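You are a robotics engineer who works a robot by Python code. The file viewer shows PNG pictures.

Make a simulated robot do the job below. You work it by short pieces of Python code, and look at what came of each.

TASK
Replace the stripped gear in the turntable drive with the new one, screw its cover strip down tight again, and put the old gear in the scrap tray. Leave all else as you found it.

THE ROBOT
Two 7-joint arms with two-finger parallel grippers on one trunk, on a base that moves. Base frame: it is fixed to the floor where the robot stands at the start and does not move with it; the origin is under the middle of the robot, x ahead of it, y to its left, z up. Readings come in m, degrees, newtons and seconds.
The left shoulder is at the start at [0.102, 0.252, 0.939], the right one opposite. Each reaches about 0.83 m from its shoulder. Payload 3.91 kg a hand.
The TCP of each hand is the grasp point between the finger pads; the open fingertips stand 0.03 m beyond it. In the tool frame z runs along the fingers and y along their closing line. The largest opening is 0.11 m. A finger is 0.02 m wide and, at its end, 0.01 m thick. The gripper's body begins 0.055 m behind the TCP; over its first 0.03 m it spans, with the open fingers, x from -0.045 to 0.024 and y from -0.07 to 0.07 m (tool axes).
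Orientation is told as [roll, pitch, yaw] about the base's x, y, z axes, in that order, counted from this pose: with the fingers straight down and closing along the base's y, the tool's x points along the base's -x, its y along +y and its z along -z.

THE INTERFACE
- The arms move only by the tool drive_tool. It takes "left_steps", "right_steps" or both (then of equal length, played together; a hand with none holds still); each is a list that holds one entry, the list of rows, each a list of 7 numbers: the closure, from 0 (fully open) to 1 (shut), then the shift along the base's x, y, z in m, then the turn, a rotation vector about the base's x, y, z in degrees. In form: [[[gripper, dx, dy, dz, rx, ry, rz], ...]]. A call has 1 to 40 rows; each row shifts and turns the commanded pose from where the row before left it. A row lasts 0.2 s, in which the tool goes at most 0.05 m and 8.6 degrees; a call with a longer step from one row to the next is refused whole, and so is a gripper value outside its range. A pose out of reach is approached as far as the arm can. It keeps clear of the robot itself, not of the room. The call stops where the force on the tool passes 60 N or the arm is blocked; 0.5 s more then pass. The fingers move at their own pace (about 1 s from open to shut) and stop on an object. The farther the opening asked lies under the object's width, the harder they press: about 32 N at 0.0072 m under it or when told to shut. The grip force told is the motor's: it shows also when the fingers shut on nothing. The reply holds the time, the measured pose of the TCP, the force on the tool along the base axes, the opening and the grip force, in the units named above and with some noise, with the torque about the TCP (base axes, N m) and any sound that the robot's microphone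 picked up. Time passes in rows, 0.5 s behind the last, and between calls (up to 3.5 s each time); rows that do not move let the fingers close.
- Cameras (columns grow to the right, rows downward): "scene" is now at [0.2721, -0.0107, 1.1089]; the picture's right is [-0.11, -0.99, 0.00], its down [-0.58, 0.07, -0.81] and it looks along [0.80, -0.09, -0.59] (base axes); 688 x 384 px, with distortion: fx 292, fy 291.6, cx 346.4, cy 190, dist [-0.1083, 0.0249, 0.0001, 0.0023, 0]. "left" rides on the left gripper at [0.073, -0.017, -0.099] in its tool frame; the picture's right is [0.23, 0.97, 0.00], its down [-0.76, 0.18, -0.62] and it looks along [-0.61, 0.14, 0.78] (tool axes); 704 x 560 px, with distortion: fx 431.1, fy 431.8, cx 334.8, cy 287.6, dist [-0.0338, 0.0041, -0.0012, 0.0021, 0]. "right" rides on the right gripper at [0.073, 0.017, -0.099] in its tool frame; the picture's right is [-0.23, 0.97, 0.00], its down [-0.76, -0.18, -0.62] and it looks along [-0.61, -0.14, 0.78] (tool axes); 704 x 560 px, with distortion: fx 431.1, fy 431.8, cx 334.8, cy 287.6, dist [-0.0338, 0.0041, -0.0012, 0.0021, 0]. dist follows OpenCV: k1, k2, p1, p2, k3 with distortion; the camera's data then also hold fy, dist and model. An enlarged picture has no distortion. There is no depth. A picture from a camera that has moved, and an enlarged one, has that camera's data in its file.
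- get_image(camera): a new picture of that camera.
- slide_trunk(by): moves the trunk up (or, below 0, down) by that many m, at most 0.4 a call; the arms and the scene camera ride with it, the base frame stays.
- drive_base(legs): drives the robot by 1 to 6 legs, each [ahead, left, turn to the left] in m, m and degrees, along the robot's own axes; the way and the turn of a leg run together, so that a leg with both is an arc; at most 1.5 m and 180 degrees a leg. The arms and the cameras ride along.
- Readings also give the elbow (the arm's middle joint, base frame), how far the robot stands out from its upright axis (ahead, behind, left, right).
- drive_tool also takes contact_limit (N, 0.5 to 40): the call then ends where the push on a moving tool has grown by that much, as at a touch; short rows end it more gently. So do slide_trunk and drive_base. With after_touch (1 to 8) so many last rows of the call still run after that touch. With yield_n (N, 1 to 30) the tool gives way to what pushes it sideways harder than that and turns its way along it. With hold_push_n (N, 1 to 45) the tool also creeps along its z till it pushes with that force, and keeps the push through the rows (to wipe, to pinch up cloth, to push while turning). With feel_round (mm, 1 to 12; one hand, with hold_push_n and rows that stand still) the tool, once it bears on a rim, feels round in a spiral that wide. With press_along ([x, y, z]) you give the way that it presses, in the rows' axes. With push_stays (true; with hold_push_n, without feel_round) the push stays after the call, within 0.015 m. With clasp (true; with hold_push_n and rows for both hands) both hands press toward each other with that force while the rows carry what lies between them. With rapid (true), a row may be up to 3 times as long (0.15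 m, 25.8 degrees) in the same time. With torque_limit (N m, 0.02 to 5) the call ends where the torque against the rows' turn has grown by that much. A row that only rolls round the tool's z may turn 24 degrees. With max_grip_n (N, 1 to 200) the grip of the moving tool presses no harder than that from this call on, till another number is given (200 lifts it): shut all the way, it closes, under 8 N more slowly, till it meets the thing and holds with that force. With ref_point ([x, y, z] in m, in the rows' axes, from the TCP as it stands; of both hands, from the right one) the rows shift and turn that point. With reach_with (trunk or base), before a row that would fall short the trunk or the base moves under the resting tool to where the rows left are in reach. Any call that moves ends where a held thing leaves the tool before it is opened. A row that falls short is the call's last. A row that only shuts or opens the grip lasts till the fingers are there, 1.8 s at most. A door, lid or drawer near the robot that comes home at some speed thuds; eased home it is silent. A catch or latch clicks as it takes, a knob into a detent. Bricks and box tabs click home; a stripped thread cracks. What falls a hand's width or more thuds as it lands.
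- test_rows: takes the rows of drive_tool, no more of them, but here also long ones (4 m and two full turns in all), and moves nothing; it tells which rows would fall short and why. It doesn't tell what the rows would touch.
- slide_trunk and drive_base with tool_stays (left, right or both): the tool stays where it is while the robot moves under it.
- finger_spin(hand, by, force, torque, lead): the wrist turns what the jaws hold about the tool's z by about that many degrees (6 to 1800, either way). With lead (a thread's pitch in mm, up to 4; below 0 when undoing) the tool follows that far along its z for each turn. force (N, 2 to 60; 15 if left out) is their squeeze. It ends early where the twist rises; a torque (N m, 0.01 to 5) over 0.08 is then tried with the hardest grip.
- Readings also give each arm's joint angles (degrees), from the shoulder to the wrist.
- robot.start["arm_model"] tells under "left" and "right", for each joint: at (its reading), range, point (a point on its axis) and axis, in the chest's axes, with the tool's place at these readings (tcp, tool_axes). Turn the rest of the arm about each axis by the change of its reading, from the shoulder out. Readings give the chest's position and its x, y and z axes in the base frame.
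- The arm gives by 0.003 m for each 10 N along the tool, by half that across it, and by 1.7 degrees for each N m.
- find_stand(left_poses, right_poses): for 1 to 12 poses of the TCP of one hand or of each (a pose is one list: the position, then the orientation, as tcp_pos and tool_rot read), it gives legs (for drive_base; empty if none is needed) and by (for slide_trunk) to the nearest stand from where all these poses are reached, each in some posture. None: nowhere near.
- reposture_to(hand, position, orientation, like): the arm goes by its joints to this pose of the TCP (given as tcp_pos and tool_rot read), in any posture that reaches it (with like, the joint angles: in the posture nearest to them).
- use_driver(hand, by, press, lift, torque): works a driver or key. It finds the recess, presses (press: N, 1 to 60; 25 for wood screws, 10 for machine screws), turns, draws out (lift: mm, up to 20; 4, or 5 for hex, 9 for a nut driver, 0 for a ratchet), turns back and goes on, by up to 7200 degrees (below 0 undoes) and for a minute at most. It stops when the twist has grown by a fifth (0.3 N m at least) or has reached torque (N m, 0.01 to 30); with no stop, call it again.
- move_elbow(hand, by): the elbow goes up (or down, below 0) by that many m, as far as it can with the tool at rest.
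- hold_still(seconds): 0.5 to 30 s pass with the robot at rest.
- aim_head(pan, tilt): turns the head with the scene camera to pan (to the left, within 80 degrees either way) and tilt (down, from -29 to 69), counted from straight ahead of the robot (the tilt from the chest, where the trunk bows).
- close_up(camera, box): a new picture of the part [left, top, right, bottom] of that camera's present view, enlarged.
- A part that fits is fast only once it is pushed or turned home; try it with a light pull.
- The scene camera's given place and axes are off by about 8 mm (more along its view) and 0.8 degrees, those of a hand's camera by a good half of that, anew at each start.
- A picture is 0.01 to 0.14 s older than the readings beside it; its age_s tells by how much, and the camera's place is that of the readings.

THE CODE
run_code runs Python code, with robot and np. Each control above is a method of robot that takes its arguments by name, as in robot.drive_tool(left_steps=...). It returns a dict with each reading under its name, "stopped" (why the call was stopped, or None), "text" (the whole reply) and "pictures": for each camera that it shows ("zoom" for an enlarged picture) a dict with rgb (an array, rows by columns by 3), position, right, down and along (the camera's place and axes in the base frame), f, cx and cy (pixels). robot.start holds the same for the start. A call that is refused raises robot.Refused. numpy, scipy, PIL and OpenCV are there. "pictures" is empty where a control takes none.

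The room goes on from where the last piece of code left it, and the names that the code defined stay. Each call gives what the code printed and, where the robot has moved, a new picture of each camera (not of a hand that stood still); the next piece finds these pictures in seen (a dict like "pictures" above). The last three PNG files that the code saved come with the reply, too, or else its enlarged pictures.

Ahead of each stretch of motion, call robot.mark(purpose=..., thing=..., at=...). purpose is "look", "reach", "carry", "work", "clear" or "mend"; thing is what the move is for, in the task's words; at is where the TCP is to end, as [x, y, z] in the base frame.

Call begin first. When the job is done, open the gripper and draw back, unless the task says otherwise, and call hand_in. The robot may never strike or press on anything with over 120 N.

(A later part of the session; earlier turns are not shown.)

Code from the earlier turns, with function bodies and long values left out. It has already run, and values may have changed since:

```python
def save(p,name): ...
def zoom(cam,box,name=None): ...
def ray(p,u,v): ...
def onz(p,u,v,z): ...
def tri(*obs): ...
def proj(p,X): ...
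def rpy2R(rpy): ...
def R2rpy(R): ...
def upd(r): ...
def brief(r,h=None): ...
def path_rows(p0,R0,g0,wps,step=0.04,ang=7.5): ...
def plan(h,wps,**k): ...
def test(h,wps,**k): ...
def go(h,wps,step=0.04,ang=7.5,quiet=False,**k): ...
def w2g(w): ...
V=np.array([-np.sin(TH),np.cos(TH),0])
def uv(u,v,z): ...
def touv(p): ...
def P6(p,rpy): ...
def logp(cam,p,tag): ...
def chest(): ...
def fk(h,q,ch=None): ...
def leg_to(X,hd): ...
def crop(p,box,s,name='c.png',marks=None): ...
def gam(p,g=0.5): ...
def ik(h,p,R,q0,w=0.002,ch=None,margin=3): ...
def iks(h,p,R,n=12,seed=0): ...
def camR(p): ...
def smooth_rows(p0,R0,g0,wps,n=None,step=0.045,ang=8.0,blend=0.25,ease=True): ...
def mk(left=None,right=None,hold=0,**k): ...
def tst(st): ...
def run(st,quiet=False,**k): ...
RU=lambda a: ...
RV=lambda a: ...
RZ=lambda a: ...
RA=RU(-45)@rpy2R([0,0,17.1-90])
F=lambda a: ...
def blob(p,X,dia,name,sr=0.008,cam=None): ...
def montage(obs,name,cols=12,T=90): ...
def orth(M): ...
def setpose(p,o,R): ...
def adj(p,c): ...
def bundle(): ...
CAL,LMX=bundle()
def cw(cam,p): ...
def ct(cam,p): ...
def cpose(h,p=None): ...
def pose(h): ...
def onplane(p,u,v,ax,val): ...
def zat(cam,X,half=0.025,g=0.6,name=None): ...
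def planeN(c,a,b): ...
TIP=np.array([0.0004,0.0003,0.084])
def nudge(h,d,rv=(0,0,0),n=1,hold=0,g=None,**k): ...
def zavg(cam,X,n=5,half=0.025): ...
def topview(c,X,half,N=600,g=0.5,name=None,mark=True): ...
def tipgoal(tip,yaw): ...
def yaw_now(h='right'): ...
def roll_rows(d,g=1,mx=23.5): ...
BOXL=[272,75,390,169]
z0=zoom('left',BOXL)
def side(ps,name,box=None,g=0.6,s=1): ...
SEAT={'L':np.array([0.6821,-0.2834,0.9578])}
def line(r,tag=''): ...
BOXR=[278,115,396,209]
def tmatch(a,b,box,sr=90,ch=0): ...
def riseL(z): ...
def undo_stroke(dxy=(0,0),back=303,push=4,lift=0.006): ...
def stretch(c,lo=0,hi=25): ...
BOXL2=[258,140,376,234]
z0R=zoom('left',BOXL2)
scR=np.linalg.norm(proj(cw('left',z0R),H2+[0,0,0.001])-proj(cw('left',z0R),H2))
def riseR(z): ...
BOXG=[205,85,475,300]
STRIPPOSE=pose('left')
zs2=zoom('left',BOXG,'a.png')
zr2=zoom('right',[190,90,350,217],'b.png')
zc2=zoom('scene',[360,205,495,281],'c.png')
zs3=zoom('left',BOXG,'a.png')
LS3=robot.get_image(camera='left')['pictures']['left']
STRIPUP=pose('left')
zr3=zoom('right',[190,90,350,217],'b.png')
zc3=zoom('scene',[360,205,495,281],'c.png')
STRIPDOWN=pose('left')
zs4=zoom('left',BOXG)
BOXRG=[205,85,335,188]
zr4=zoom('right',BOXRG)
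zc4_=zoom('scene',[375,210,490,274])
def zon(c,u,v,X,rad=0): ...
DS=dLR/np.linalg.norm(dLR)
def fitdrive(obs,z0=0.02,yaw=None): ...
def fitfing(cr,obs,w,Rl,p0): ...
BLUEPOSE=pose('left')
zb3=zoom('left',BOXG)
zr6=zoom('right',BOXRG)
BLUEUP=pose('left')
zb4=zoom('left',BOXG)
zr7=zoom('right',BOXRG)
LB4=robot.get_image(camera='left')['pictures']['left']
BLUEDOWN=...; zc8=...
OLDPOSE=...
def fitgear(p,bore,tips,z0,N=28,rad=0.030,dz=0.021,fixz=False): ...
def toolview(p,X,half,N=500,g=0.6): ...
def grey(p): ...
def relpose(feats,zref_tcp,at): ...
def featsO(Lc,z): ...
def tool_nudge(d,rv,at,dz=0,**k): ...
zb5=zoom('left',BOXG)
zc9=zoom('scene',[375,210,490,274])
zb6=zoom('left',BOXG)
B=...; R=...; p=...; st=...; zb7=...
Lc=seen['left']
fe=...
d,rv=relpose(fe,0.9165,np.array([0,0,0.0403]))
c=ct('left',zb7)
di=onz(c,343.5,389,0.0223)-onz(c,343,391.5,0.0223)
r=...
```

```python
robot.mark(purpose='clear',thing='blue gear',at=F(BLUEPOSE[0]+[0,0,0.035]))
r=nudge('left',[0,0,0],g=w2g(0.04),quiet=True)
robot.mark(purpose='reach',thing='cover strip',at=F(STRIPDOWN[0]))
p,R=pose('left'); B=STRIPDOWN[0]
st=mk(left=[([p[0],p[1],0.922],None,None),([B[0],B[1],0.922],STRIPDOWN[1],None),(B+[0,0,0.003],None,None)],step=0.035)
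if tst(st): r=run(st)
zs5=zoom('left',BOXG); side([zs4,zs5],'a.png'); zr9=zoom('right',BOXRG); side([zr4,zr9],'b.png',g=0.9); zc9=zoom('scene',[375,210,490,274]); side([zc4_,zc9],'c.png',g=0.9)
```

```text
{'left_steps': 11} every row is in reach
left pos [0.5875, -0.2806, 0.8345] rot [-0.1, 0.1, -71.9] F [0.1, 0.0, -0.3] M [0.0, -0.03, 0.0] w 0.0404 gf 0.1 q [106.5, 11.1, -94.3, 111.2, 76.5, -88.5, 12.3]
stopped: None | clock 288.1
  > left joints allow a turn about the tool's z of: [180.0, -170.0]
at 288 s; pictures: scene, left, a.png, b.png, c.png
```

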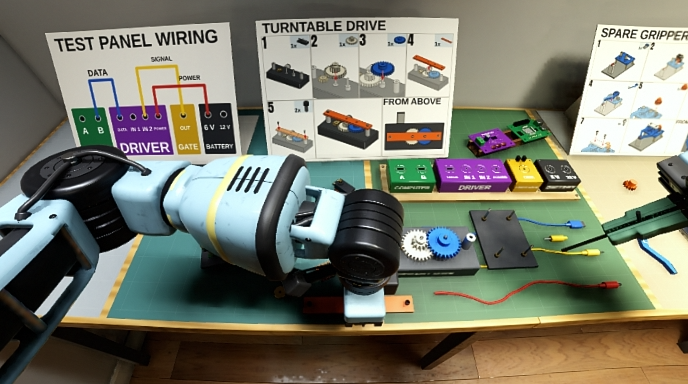

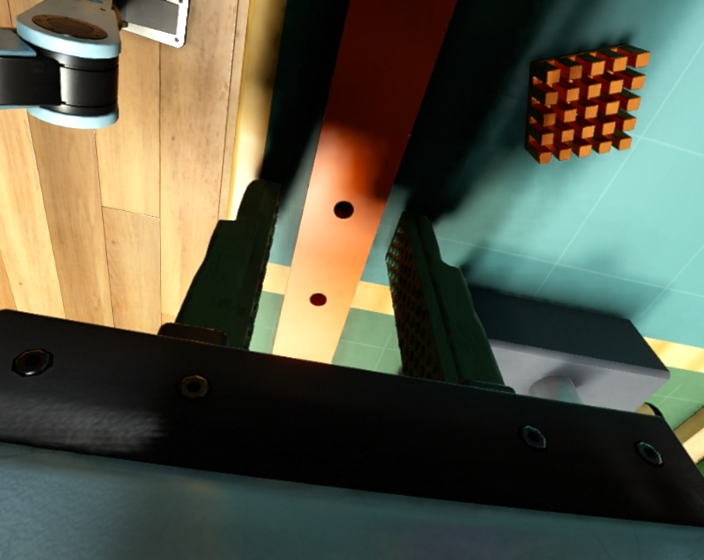

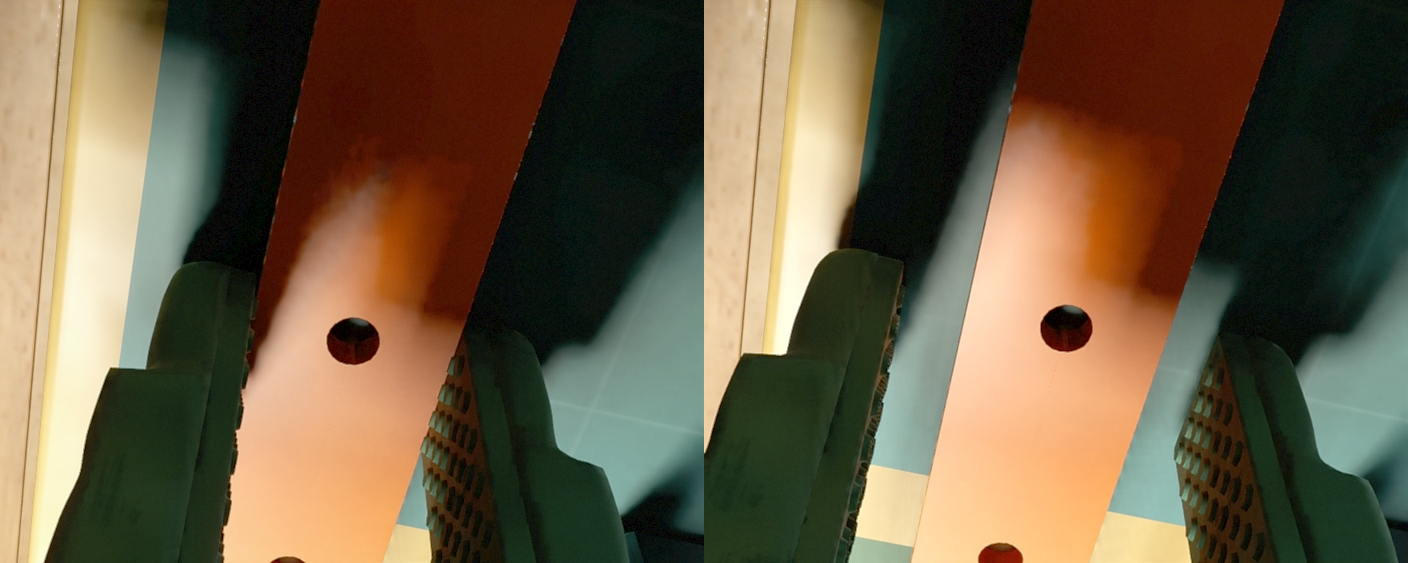

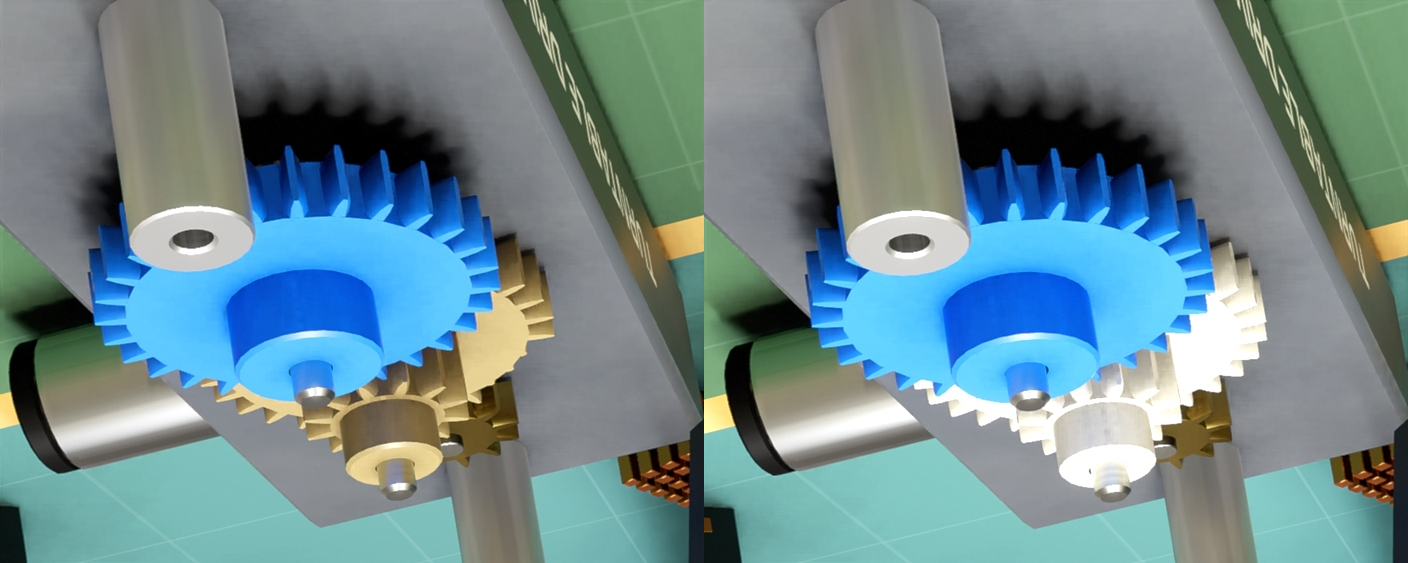

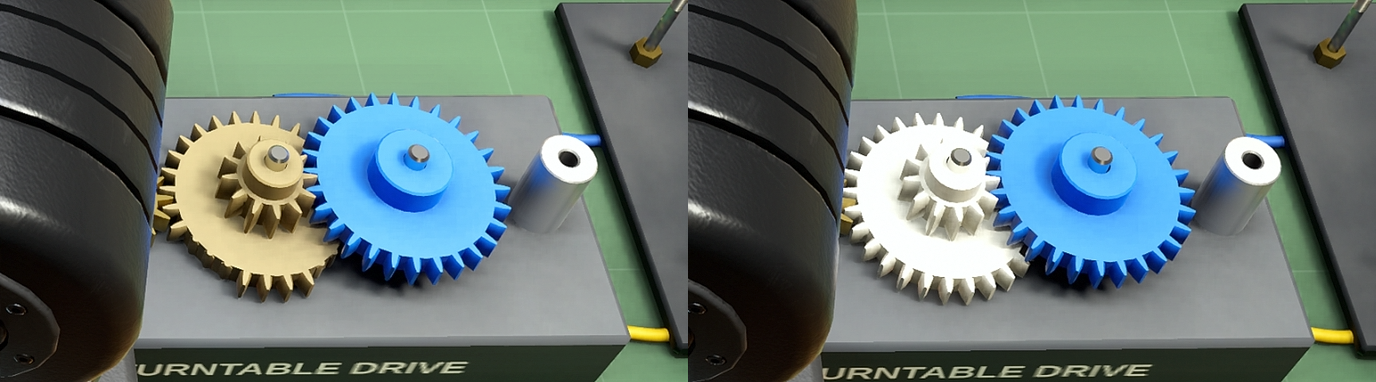

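```python
c=ct('left',zs5); d=onz(c,362.5,328.5,0.0255+0.0029)-onz(c,353,341,0.0255); print(d*1000)
R=pose('left')[1]
r=nudge('left',R@d,g=w2g(0.033),quiet=True)
r=nudge('left',[0,0,0],g=1,hold=3,max_grip_n=20)
if 0.024<r['left_grip_width']<0.027:
    robot.mark(purpose='carry',thing='cover strip',at=F(STRIPPOSE[0]))
    p,R=pose('left'); B=STRIPUP[0]
    st=mk(left=[(p+[0,0,0.008],None,None),([p[0],p[1],0.926],None,None),([B[0],B[1],0.926],STRIPUP[1],None),(B,None,None)],step=0.028)
    if tst(st): r=run(st)
    zs6=zoom('left',BOXG); side([zs3,zs6],'a.png'); zr9=zoom('right',[190,90,350,217]); side([zr3,zr9],'b.png',g=0.9); zc9=zoom('scene',[360,205,495,281]); side([zc3,zc9],'c.png',g=0.7)
```

```text
[0.5119 1.1586 2.9   ]
left pos [0.5883, -0.2798, 0.8303] rot [-0.1, 0.2, -71.9] F [-0.9, -0.1, -0.3] M [0.0, -0.02, -0.01] w 0.0253 gf 18.6 q [106.2, 11.1, -94.5, 110.9, 76.2, -88.3, 12.0]
stopped: None | clock 290.1
  > left joints allow a turn about the tool's z of: [180.0, -170.0]
{'left_steps': 11} every row is in reach
left pos [0.7076, -0.3567, 0.9164] rot [-0.1, 0.1, -71.9] F [0.9, 0.3, -1.0] M [-0.04, -0.01, 0.03] w 0.0253 gf 18.6 q [114.7, -8.5, -86.1, 75.4, 85.0, -93.6, -4.9]
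stopped: None | clock 292.7
  > left joints allow a turn about the tool's z of: [160.0, -180.0]
at 293 s; pictures: scene, left, a.png, b.png, c.png
```

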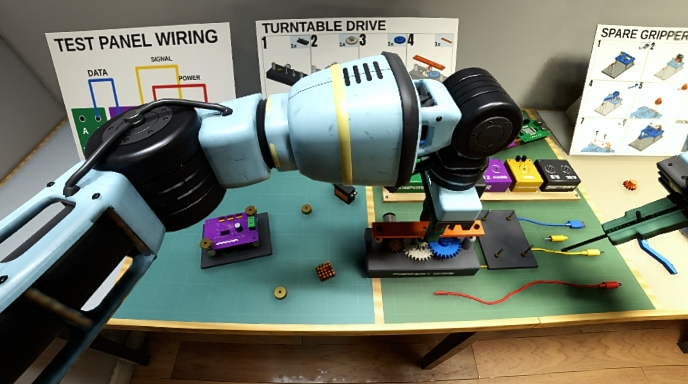

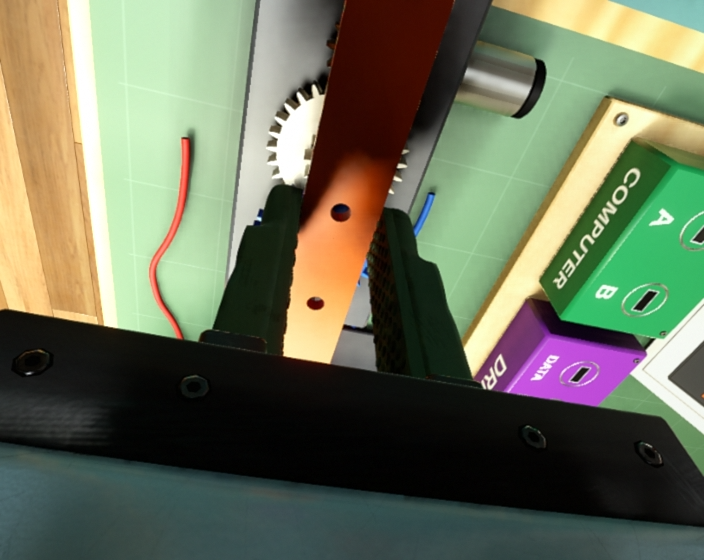

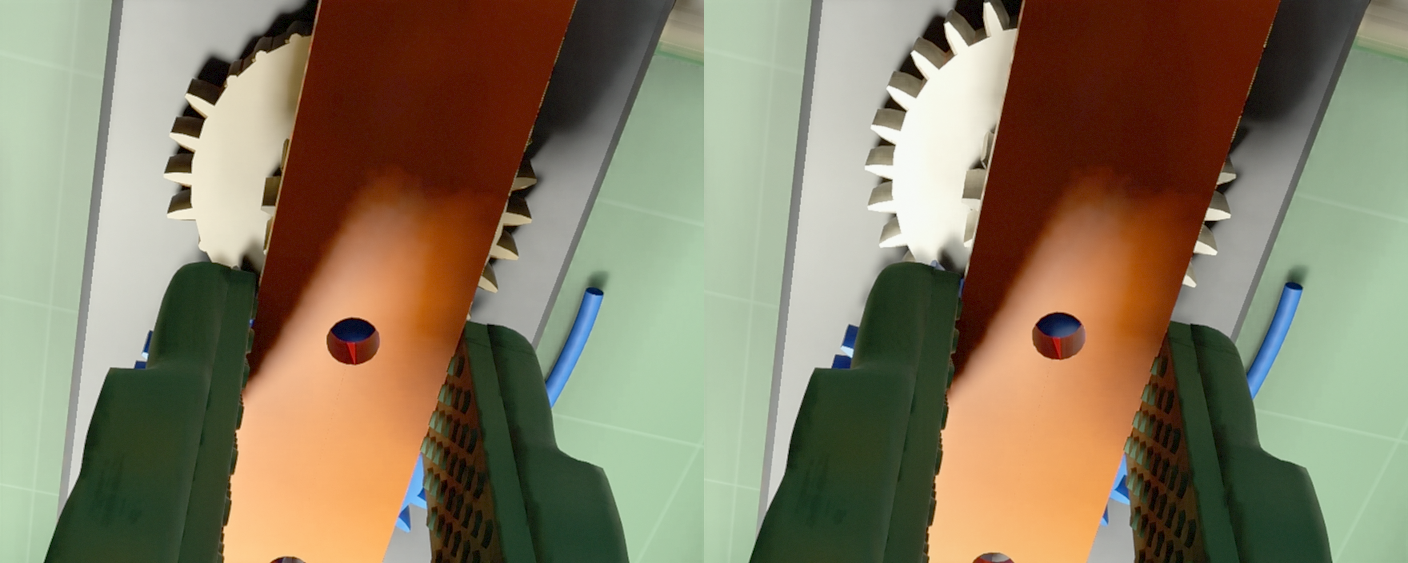

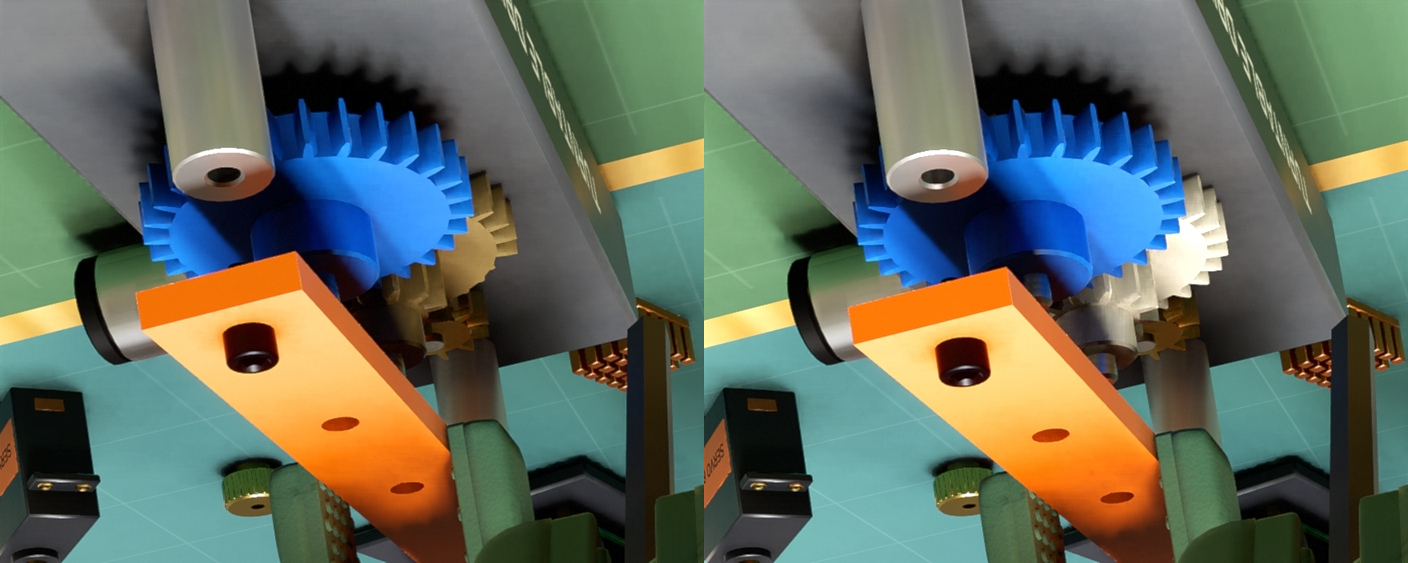

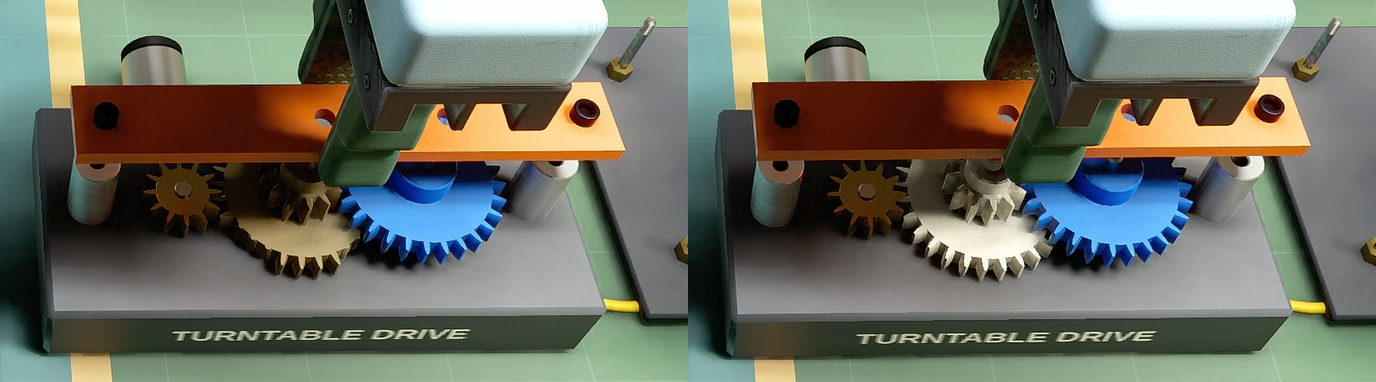

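```python
Lc=seen['left']
fe=[(zs3,zs6,(595,294),0.802,14),(LS3,Lc,(187,141),0.802,10),(LS3,Lc,(625,121),0.809,10),(LS3,Lc,(647,302),0.835,22),(LS3,Lc,(581,375),0.835,18),(LS3,Lc,(605,215),0.826,22),(LS3,Lc,(510,350),0.826,18),(LS3,Lc,(156,270),0.802,18),(LS3,Lc,(530,112),0.815,12),(LS3,Lc,(545,290),0.809,12)]
d,rv=relpose(fe,0.9148,np.array([0,0,0.0315]))
c=ct('left',zs6); di=onz(c,354.5,336,0.0255)-onz(c,353,341,0.0255); print(di*1000)
if np.linalg.norm(d[:2])<0.003 and np.abs(rv).max()<0.8:
    r=tool_nudge(d-di,rv,[0,0,0.0315],dz=-0.0125,n=3,quiet=True)
    r=run({'left_steps':[[[1,0,0,-0.001,0,0,0]]*12]},contact_limit=4)
    print(STRIPPOSE[0])
    zs7=zoom('left',BOXG); side([zs2,zs7],'a.png'); zr9=zoom('right',[190,90,350,217]); side([zr2,zr9],'b.png',g=0.9); zc9=zoom('scene',[360,205,495,281]); side([zc2,zc9],'c.png',g=0.7)
```

```text
scores [0.99 0.99 0.99 0.95 0.97 0.99 0.99 0.98 1.   1.  ] res [-0.1  0.2  0.   0.  -0.1  0.   0.5 -0.2 -0.3  0.2 -0.  -0.1 -0.  -0.3 -0.  -0.1  0.2  0.   0.   0. ]
shift (mm) [ 0.2295 -0.7723  1.5161] turn [ 0.0778 -0.0278 -0.0071]
[0.7361 0.0138 0.    ]
left pos [0.7059, -0.3583, 0.8948] rot [-0.1, 0.1, -71.9] F [-0.7, -0.4, 0.4] M [-0.1, -0.03, -0.02] w 0.0253 gf 19.5 q [112.9, -8.4, -88.2, 75.4, 83.8, -91.3, -4.9]
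stopped: stopped in row 11 (left hand): the force on the tool changed by as much as was asked; the commanded pose now lies on the row's line, as far along as the tool got | clock 296.3
  > left joints allow a turn about the tool's z of: [160.0, -180.0]
  > stopped in row 11 (left hand): the force on the tool changed by as much as was asked; the commanded pose now lies on the row's line, as far along as the tool got
[ 0.7068 -0.3568  0.8953]
at 296 s; pictures: scene, left, a.png, b.png, c.png
```

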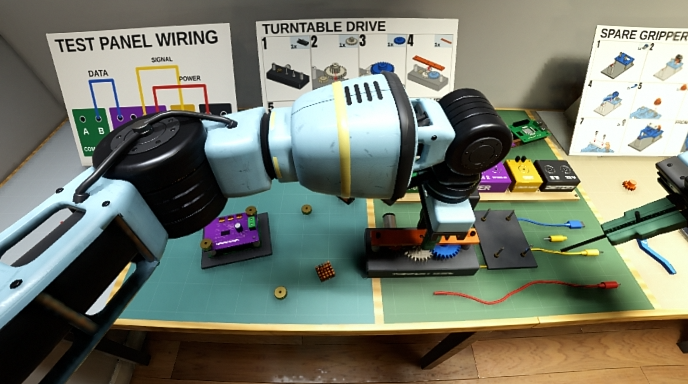

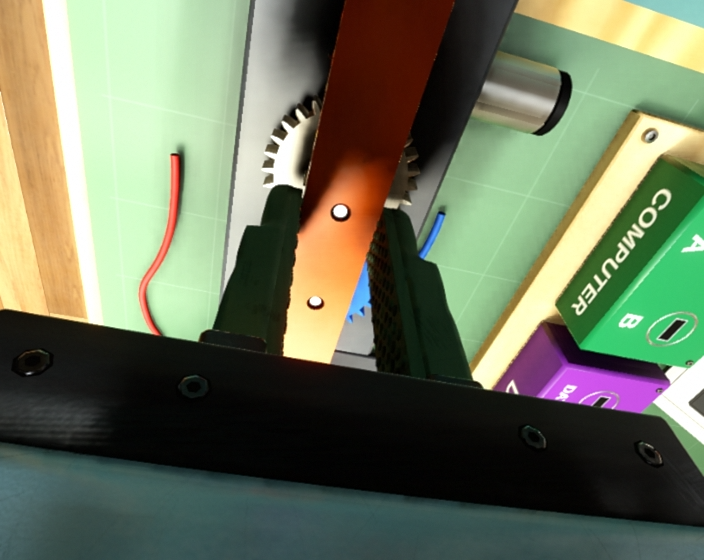

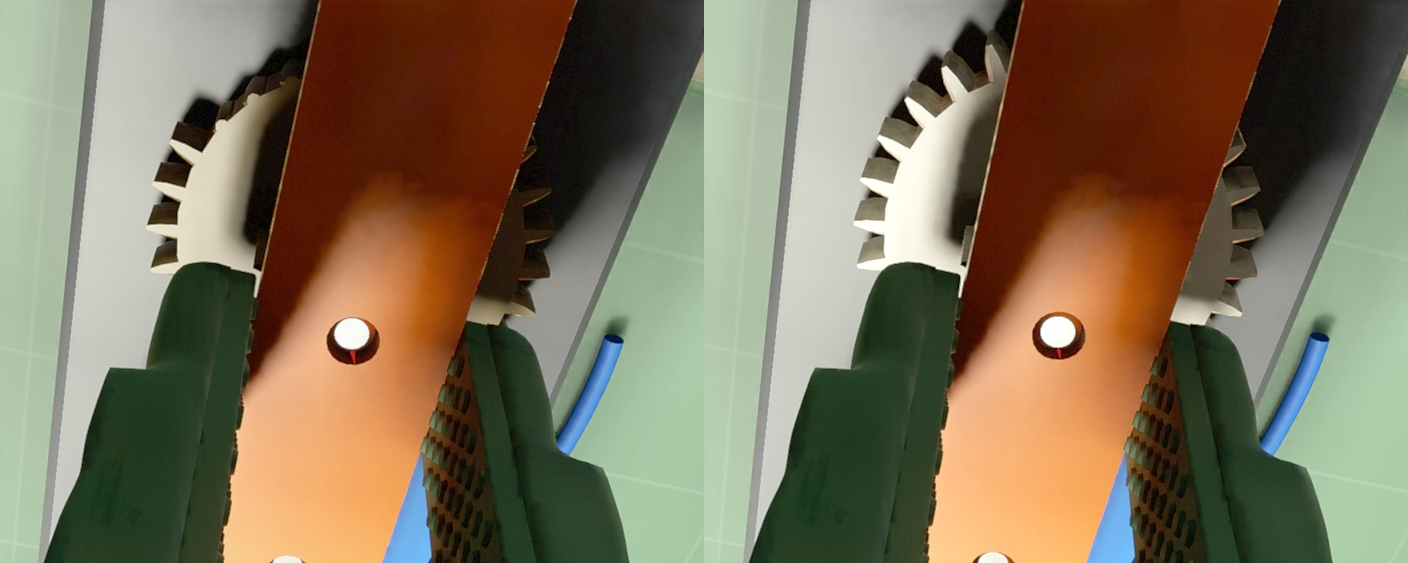

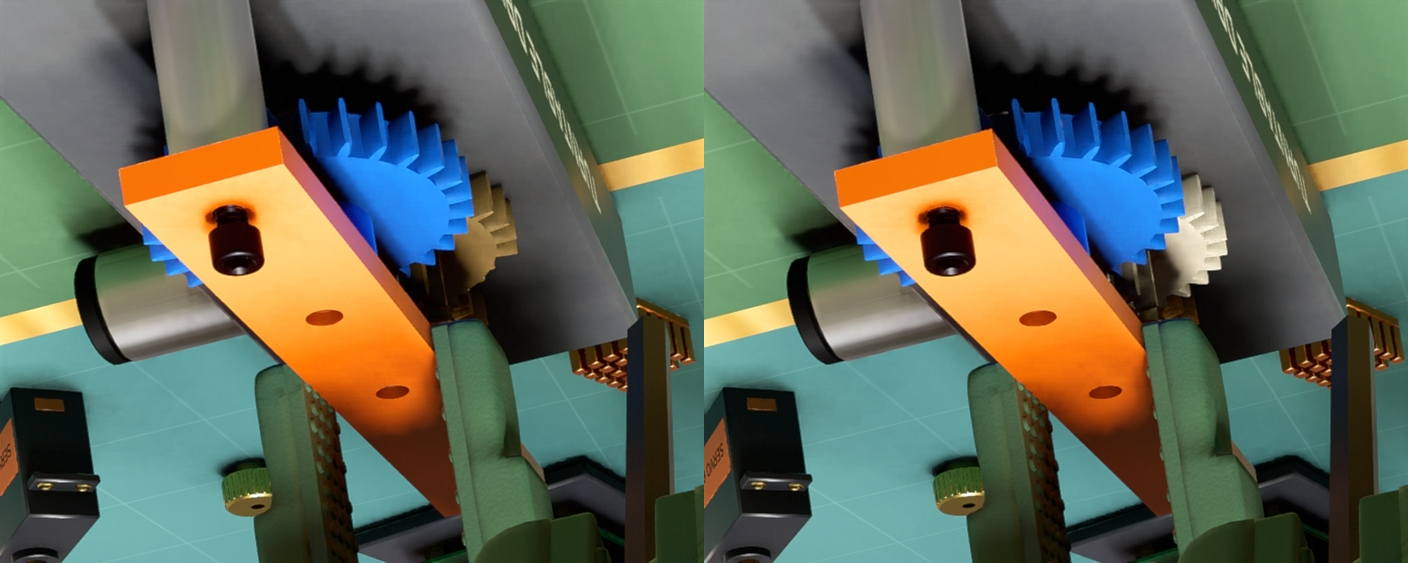

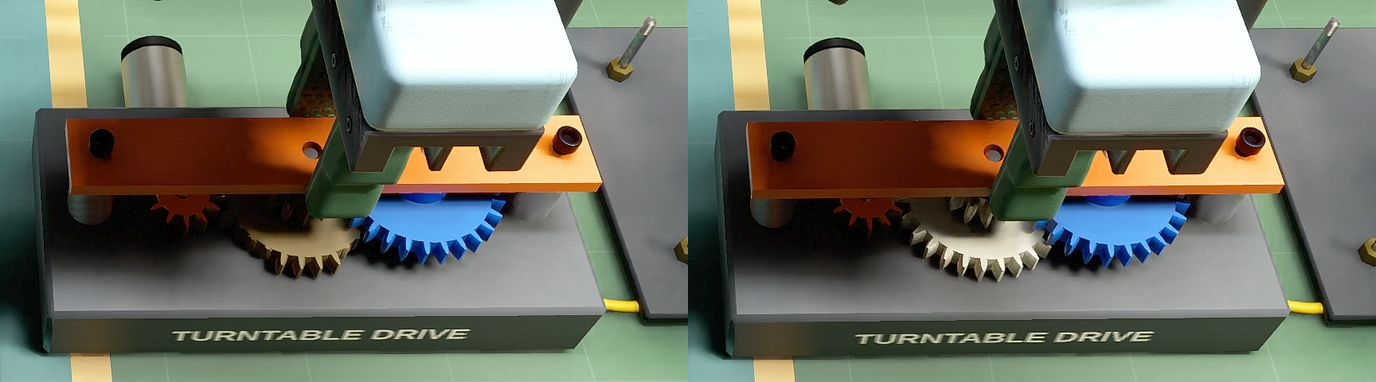

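```python
WATCH=uv(0.565,-0.31,1.01)
robot.mark(purpose='clear',thing='cover strip',at=F(WATCH))
r=nudge('left',[0,0,0],g=w2g(0.05),quiet=True)
p,R=pose('left'); tg=SEAT['R']+[0,0.0003,0.014]
st=mk(left=[(p+[0,0,0.035],None,None),(p+V*0.08+[0,0,0.07],None,None),(WATCH,RA,None)],right=[(tg+uv(-0.01,-0.04,0.025),rpy2R([0,0,190]),None),(tg,rpy2R([0,0,215]),None)])
robot.mark(purpose='reach',thing='cover strip screw',at=F(tg))
if tst(st): r=run(st)
XR=LMX['sR']+[0,0,0.008]
za=zat('left',XR,half=0.03,name='a.png'); zb=zavg('right',XR,n=8); save(gam(zb,0.45),'b.png')
zc9=zoom('scene',[360,205,495,281],'c.png')
```

```text
{'left_steps': 17, 'right_steps': 17} every row is in reach
left pos [0.6296, -0.1313, 1.0099] rot [0.3, -44.8, -73.0] F [0.2, 0.9, 0.3] M [0.01, -0.01, 0.0] w 0.0502 gf 0.1 q [96.2, 50.1, -56.8, 118.8, 103.4, -69.5, -25.8]
right pos [0.7305, -0.4323, 0.9715] rot [-0.2, 0.1, -145.0] F [0.7, 0.2, 0.5] M [0.01, 0.02, 0.0] w 0.0035 gf 31.6 q [111.6, 46.5, -72.8, 115.3, 90.8, -102.8, -130.1]
stopped: None | clock 300.7
  > left joints allow a turn about the tool's z of: [140.0, -200.0]
  > right joints allow a turn about the tool's z of: [300.0, -40.0]
at 301 s; pictures: scene, right, left, a.png, b.png, c.png
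```

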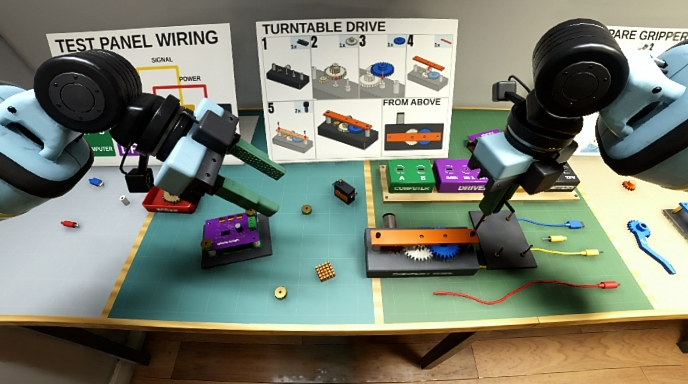

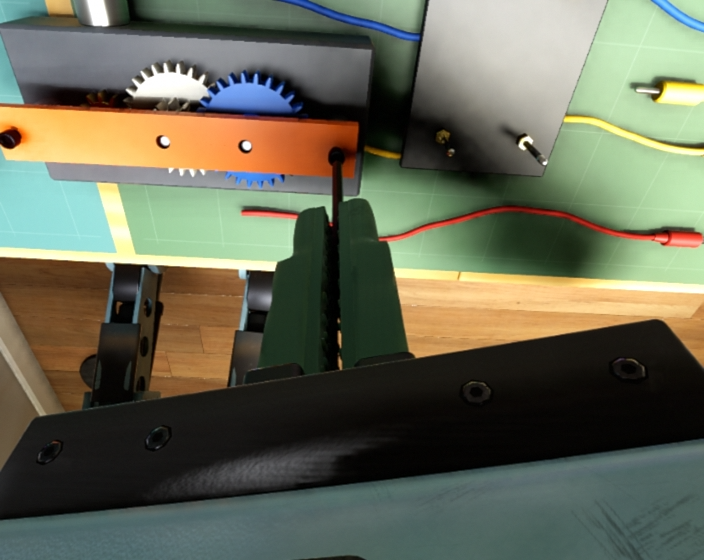

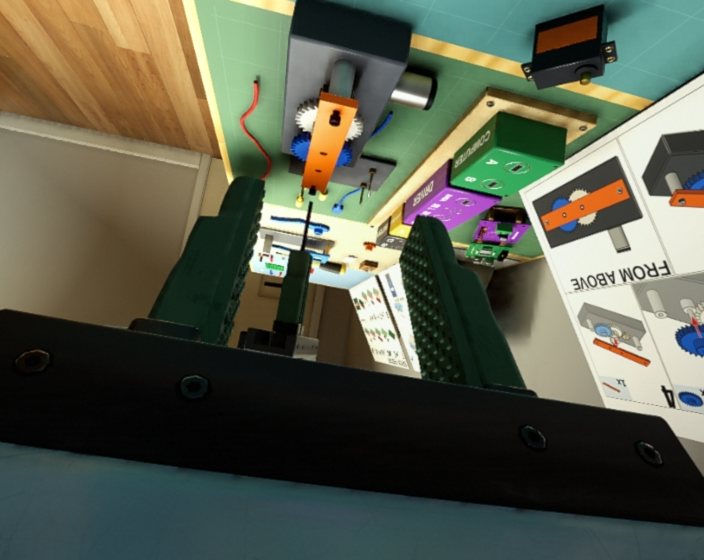

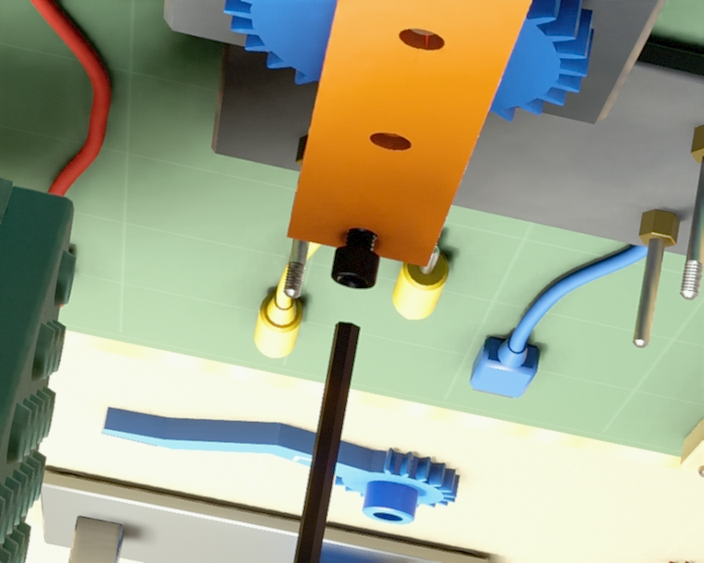

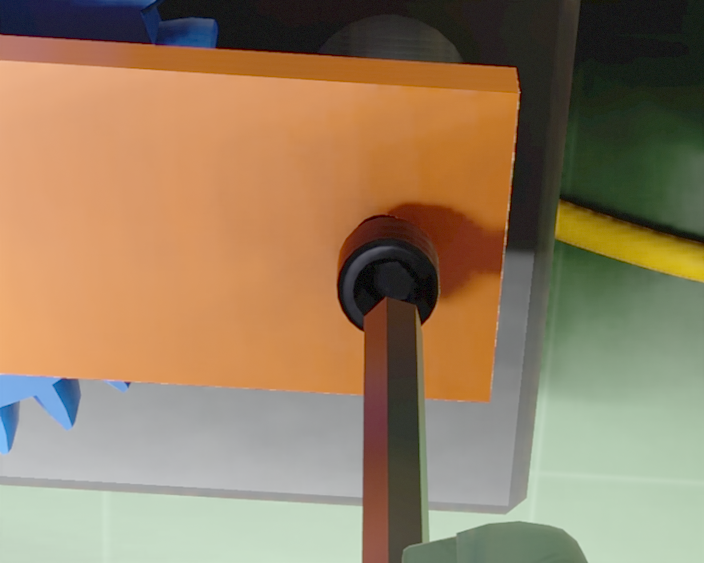

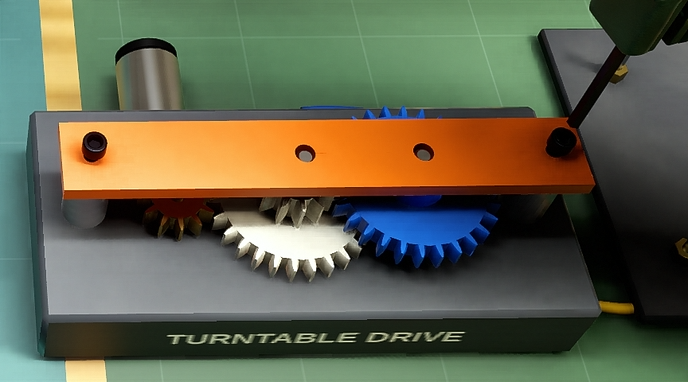

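```python
ca,cb=cw('left',za),cw('right',zb)
tp=proj(ct('right',zb),TIP); print(tp)
T,e1=tri((ca,348,326.5),(cb,393.5,322)); H2,e2=tri((ca,353.5,277.5),(cb,388.5,287))
print(T,e1,H2,e2,'tip-head uv',touv(T-H2)*1000)
A,_=tri((ca,426,266),(cb,520,95)); B,_=tri((ca,288,236),(cb,490,401)); print('head vs strip hole',touv(H2-((A+B)/2-DS*0.010))*1000)
topview(stretch(cb,0,16),H2,0.006,g=0.7,name='a.png')
```

```text
[394.0871 324.5142]
[ 0.7307 -0.4338  0.8867] [0.0003, 0.0003] [ 0.7299 -0.4337  0.8778] [0.0004, 0.0004] tip-head uv [ 0.7135 -0.3089  8.9037]
head vs strip hole [-0.146  -0.5357  8.3177]
at 301 s; pictures: a.png
```

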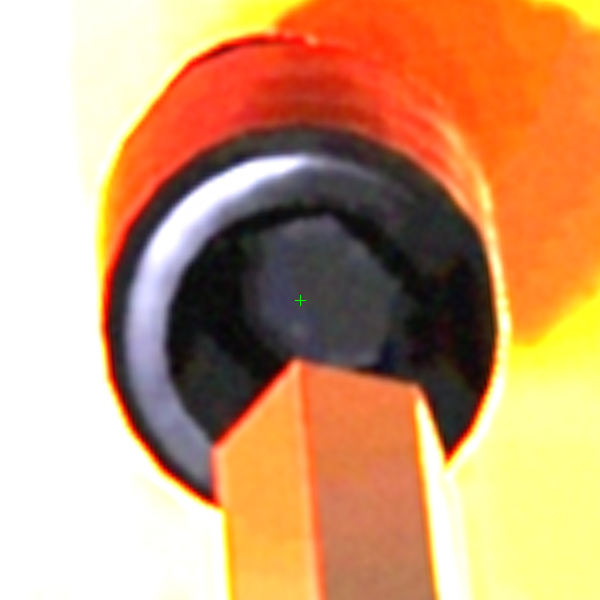

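```python
robot.mark(purpose='work',thing='cover strip screw',at=F(SEAT['R']))
r=nudge('right',uv(-0.0007,0.0005,-0.0072),rv=(0,0,25.5),n=3,quiet=True); line(r)
r=run({'right_steps':[[[1,0,0,-0.001,0,0,0]]*8]},contact_limit=5,quiet=True); line(r)
zR0=zoom('left',BOXL2); zb1=zoom('right',BOXR); save(gam(zb1,0.45),'b.png')
def cw_rows(tot): return [[1,0,0,0,0,0,-8],[1,0,0,0,0,0,-15]]+roll_rows(-(tot-31))+[[1,0,0,0,0,0,-8]]
zsR=[zR0]
if pose('right')[0][2]<0.9615:
    r=run({'right_steps':[cw_rows(300)]},hold_push_n=6,torque_limit=0.12,quiet=True); line(r)
    zsR.append(zoom('left',BOXL2))
side(zsR,'a.png',(230,220,430,380),s=3)
```

```text
[0.7304, -0.4327, 0.9651] yaw 240.8 rp [0.0, 0.0] F [0.4, 0.6, 1.0] M [0.01, -0.03, -0.02] w 0.0035  
 [0.7284, -0.4325, 0.9602] yaw 240.6 rp [0.2, -0.1] F [-0.2, 0.3, 0.6] M [-0.04, -0.02, -0.01] w 0.0035 stopped in row 7 (right hand): the force on the tool changed by as much as was asked; the commanded pose now lies on the row's line, as far along as the tool got 
 [0.7302, -0.4318, 0.9597] yaw -59.2 rp [0.2, 0.0] F [-0.5, -0.7, 7.0] M [-0.02, 0.02, -0.01] w 0.0035
at 308 s; pictures: scene, right, b.png, a.png
```

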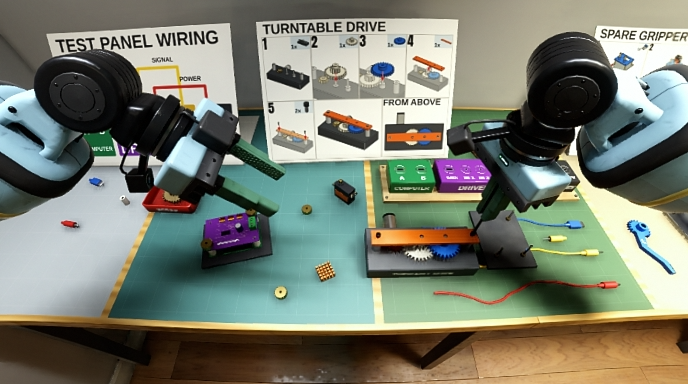

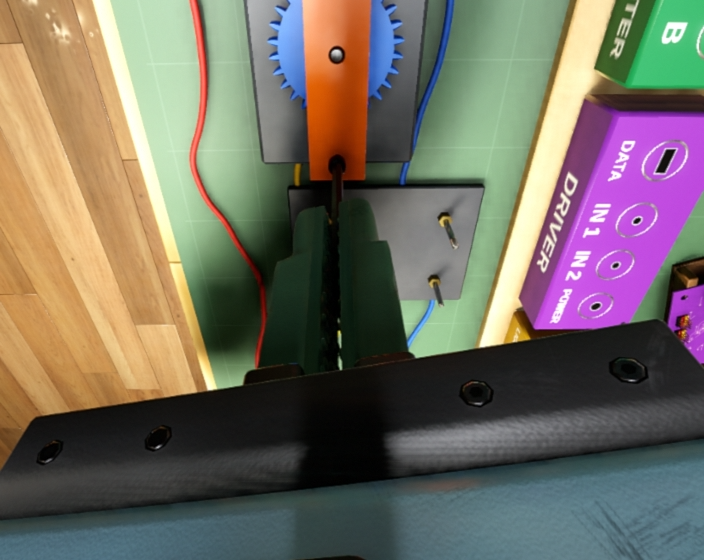

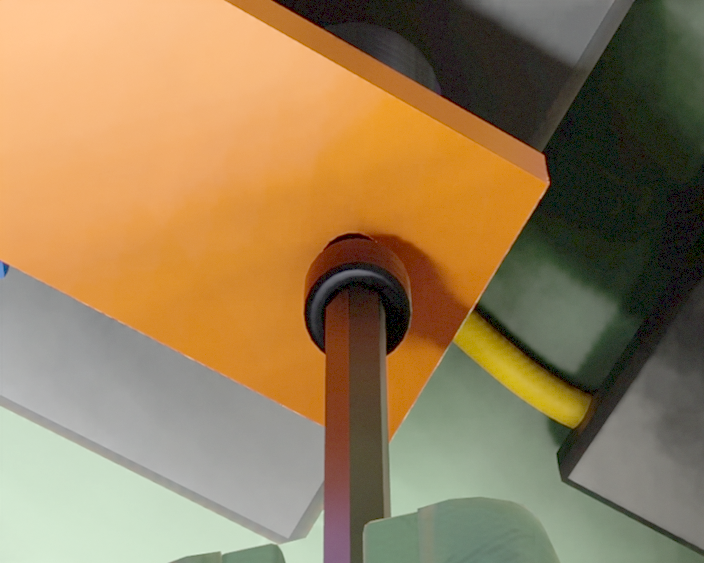

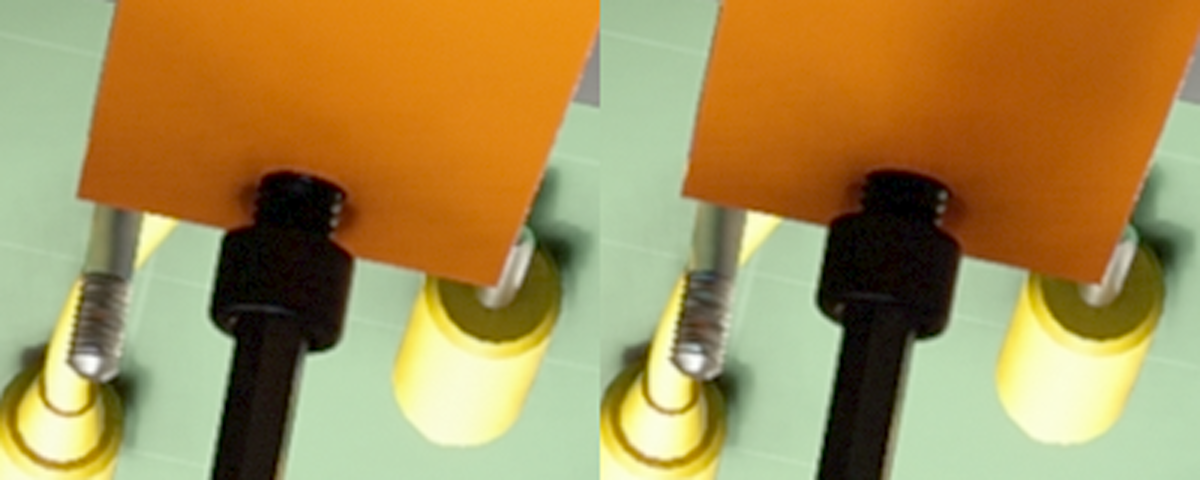

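```python
def rewind(back=303,dxy=(0,0),lift=0.0068):
    rows=[[1,0,0,lift/2,0,0,3],[1,0,0,lift/2,0,0,0],[1,dxy[0],dxy[1],0,0,0,8]]+roll_rows(back-19)+[[1,0,0,0,0,0,8],[1,0,0,0,0,0,0]]+[[1,0,0,-(lift-0.0012)/2,0,0,0]]*2
    r=run({'right_steps':[rows]},quiet=True); line(r,' in  '); return r
def do_stroke(back=303,dxy=(0,0)):
    rewind(back,dxy)
    r=run({'right_steps':[cw_rows(back)]},hold_push_n=5,torque_limit=0.12,quiet=True); line(r,'turn '); return r
zrefR=zsR[1]
def sinkR(z):
    a,v=tmatch(zrefR,z,(297,314,352,340),sr=40); b,_=tmatch(zrefR,z,(325,172,390,207),sr=20); return (a-b)/scR,v
s0=sinkR(zR0)[0]; last=(s0-sinkR(zsR[-1])[0])[1]; print('sunk',last)
for i in range(4):
    r=do_stroke(); zsR.append(zoom('left',BOXL2))
    a,v=sinkR(zsR[-1]); h=(s0-a)[1]; print('sunk',s0-a,v)
    if r['stopped'] or h-last<0.4: break
    last=h
side(zsR[-3:],'a.png',(250,230,410,360),s=3)
zl=zoom('left',BOXL); side([z0,zl],'b.png',(230,30,560,330),s=2)
```

```text
sunk 0.6613965100232043
 in   [0.7305, -0.432, 0.9597] yaw 243.4 rp [-0.1, 0.1] F [-0.4, 0.0, 2.5] M [-0.05, 0.0, 0.02] w 0.0035  
turn  [0.7294, -0.4323, 0.9609] yaw -59.9 rp [0.2, 0.0] F [0.3, 0.0, 4.5] M [-0.02, 0.0, 0.02] w 0.0035  
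sunk [-0.1491  1.3114] 0.9917843341827393
 in   [0.7294, -0.4323, 0.9609] yaw 243.6 rp [0.1, 0.0] F [0.5, 0.0, 0.6] M [0.04, -0.02, 0.0] w 0.0035  
turn  [0.7307, -0.4319, 0.9586] yaw -59.2 rp [0.0, 0.2] F [-0.4, -0.4, 4.9] M [0.03, 0.04, 0.01] w 0.0035  
sunk [-0.283   1.9361] 0.9918172359466553
 in   [0.7288, -0.4316, 0.9598] yaw 243.5 rp [0.3, -0.1] F [-0.4, -1.0, 2.8] M [-0.02, -0.01, 0.01] w 0.0035  
turn  [0.7304, -0.4318, 0.9578] yaw -59.5 rp [0.1, -0.2] F [0.3, -0.4, 4.9] M [-0.05, -0.01, -0.03] w 0.0035  
sunk [-0.3684  2.5549] 0.9910728931427002
 in   [0.7303, -0.4316, 0.9579] yaw 243.6 rp [0.2, -0.2] F [-0.2, -0.9, 0.1] M [-0.02, 0.04, -0.01] w 0.0035  
turn  [0.73, -0.4323, 0.9577] yaw -59.4 rp [0.2, -0.1] F [-0.1, -1.2, 5.2] M [-0.06, 0.02, 0.01] w 0.0035  
sunk [-0.4566  3.2261] 0.9896773099899292
at 342 s; pictures: scene, a.png, b.png
```

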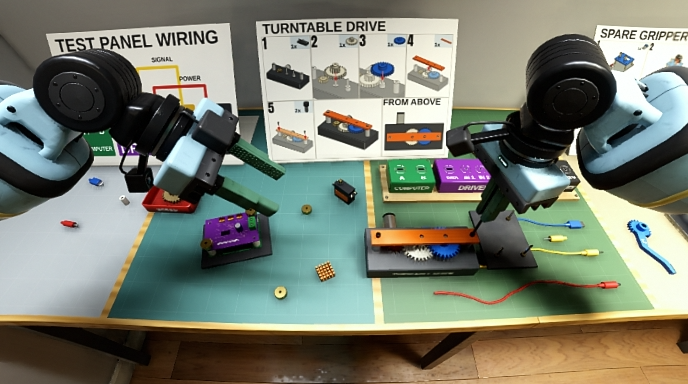

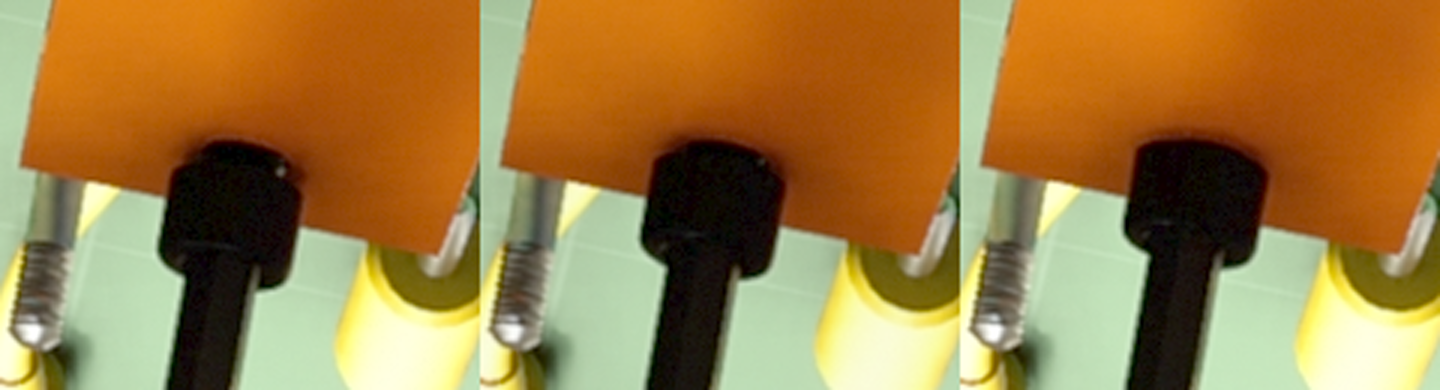

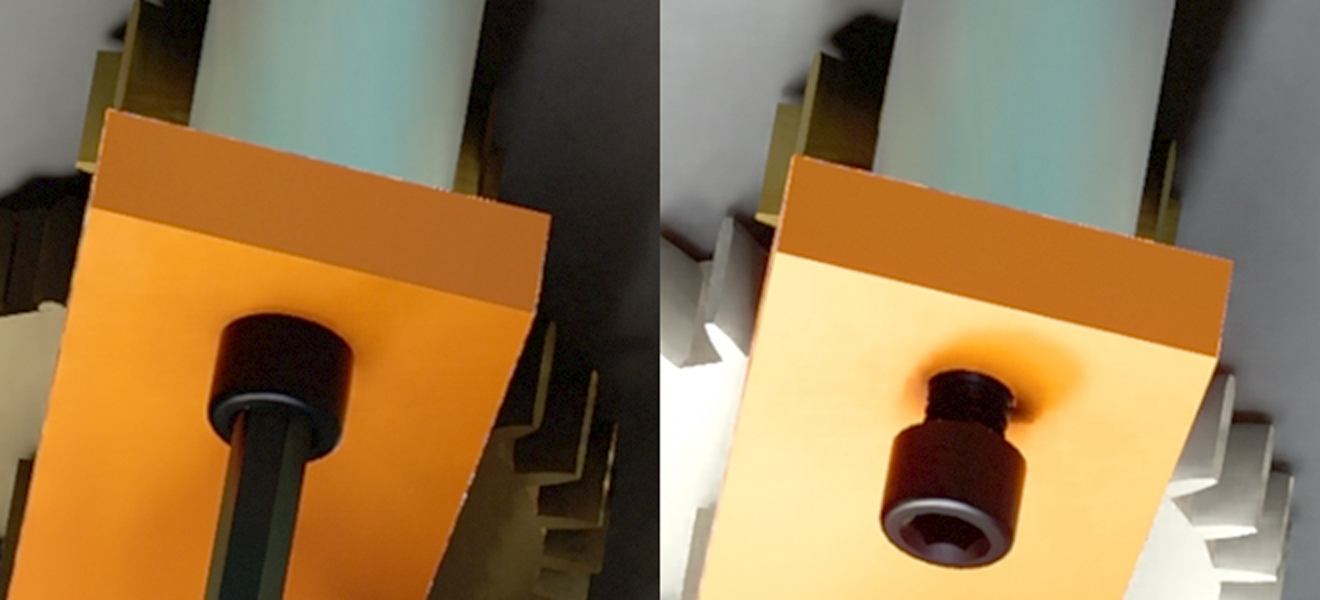

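```python
zcT=zoom('scene',[360,205,495,281])
rewind(303,(0,-0.0002))
rows=[[1,0,0,0,0,0,-8],[1,0,0,0,0,0,-15]]+roll_rows(-180)+[[1,0,0,0,0,0,-15],[1,0,0,0,0,0,-10]]+[[1,0,0,0,0,0,-5]]*16
r=run({'right_steps':[rows]},hold_push_n=8,torque_limit=0.12,quiet=True); line(r,'turn ')
zsR.append(zoom('left',BOXL2)); a,v=sinkR(zsR[-1]); print('sunk',s0-a,v)
side([z0R]+zsR[-2:],'a.png',(240,220,410,360),s=3)
```

```text
in   [0.7296, -0.4333, 0.9571] yaw 243.4 rp [-0.2, 0.0] F [-0.2, -0.4, 0.8] M [0.01, -0.02, 0.01] w 0.0035  
turn  [0.7302, -0.4327, 0.9574] yaw -64.3 rp [-0.1, 0.1] F [-0.7, -0.4, 9.2] M [-0.03, 0.08, 0.03] w 0.0035  
sunk [-0.6592  3.8329] 0.9805153012275696
at 352 s; pictures: scene, right, a.png
```

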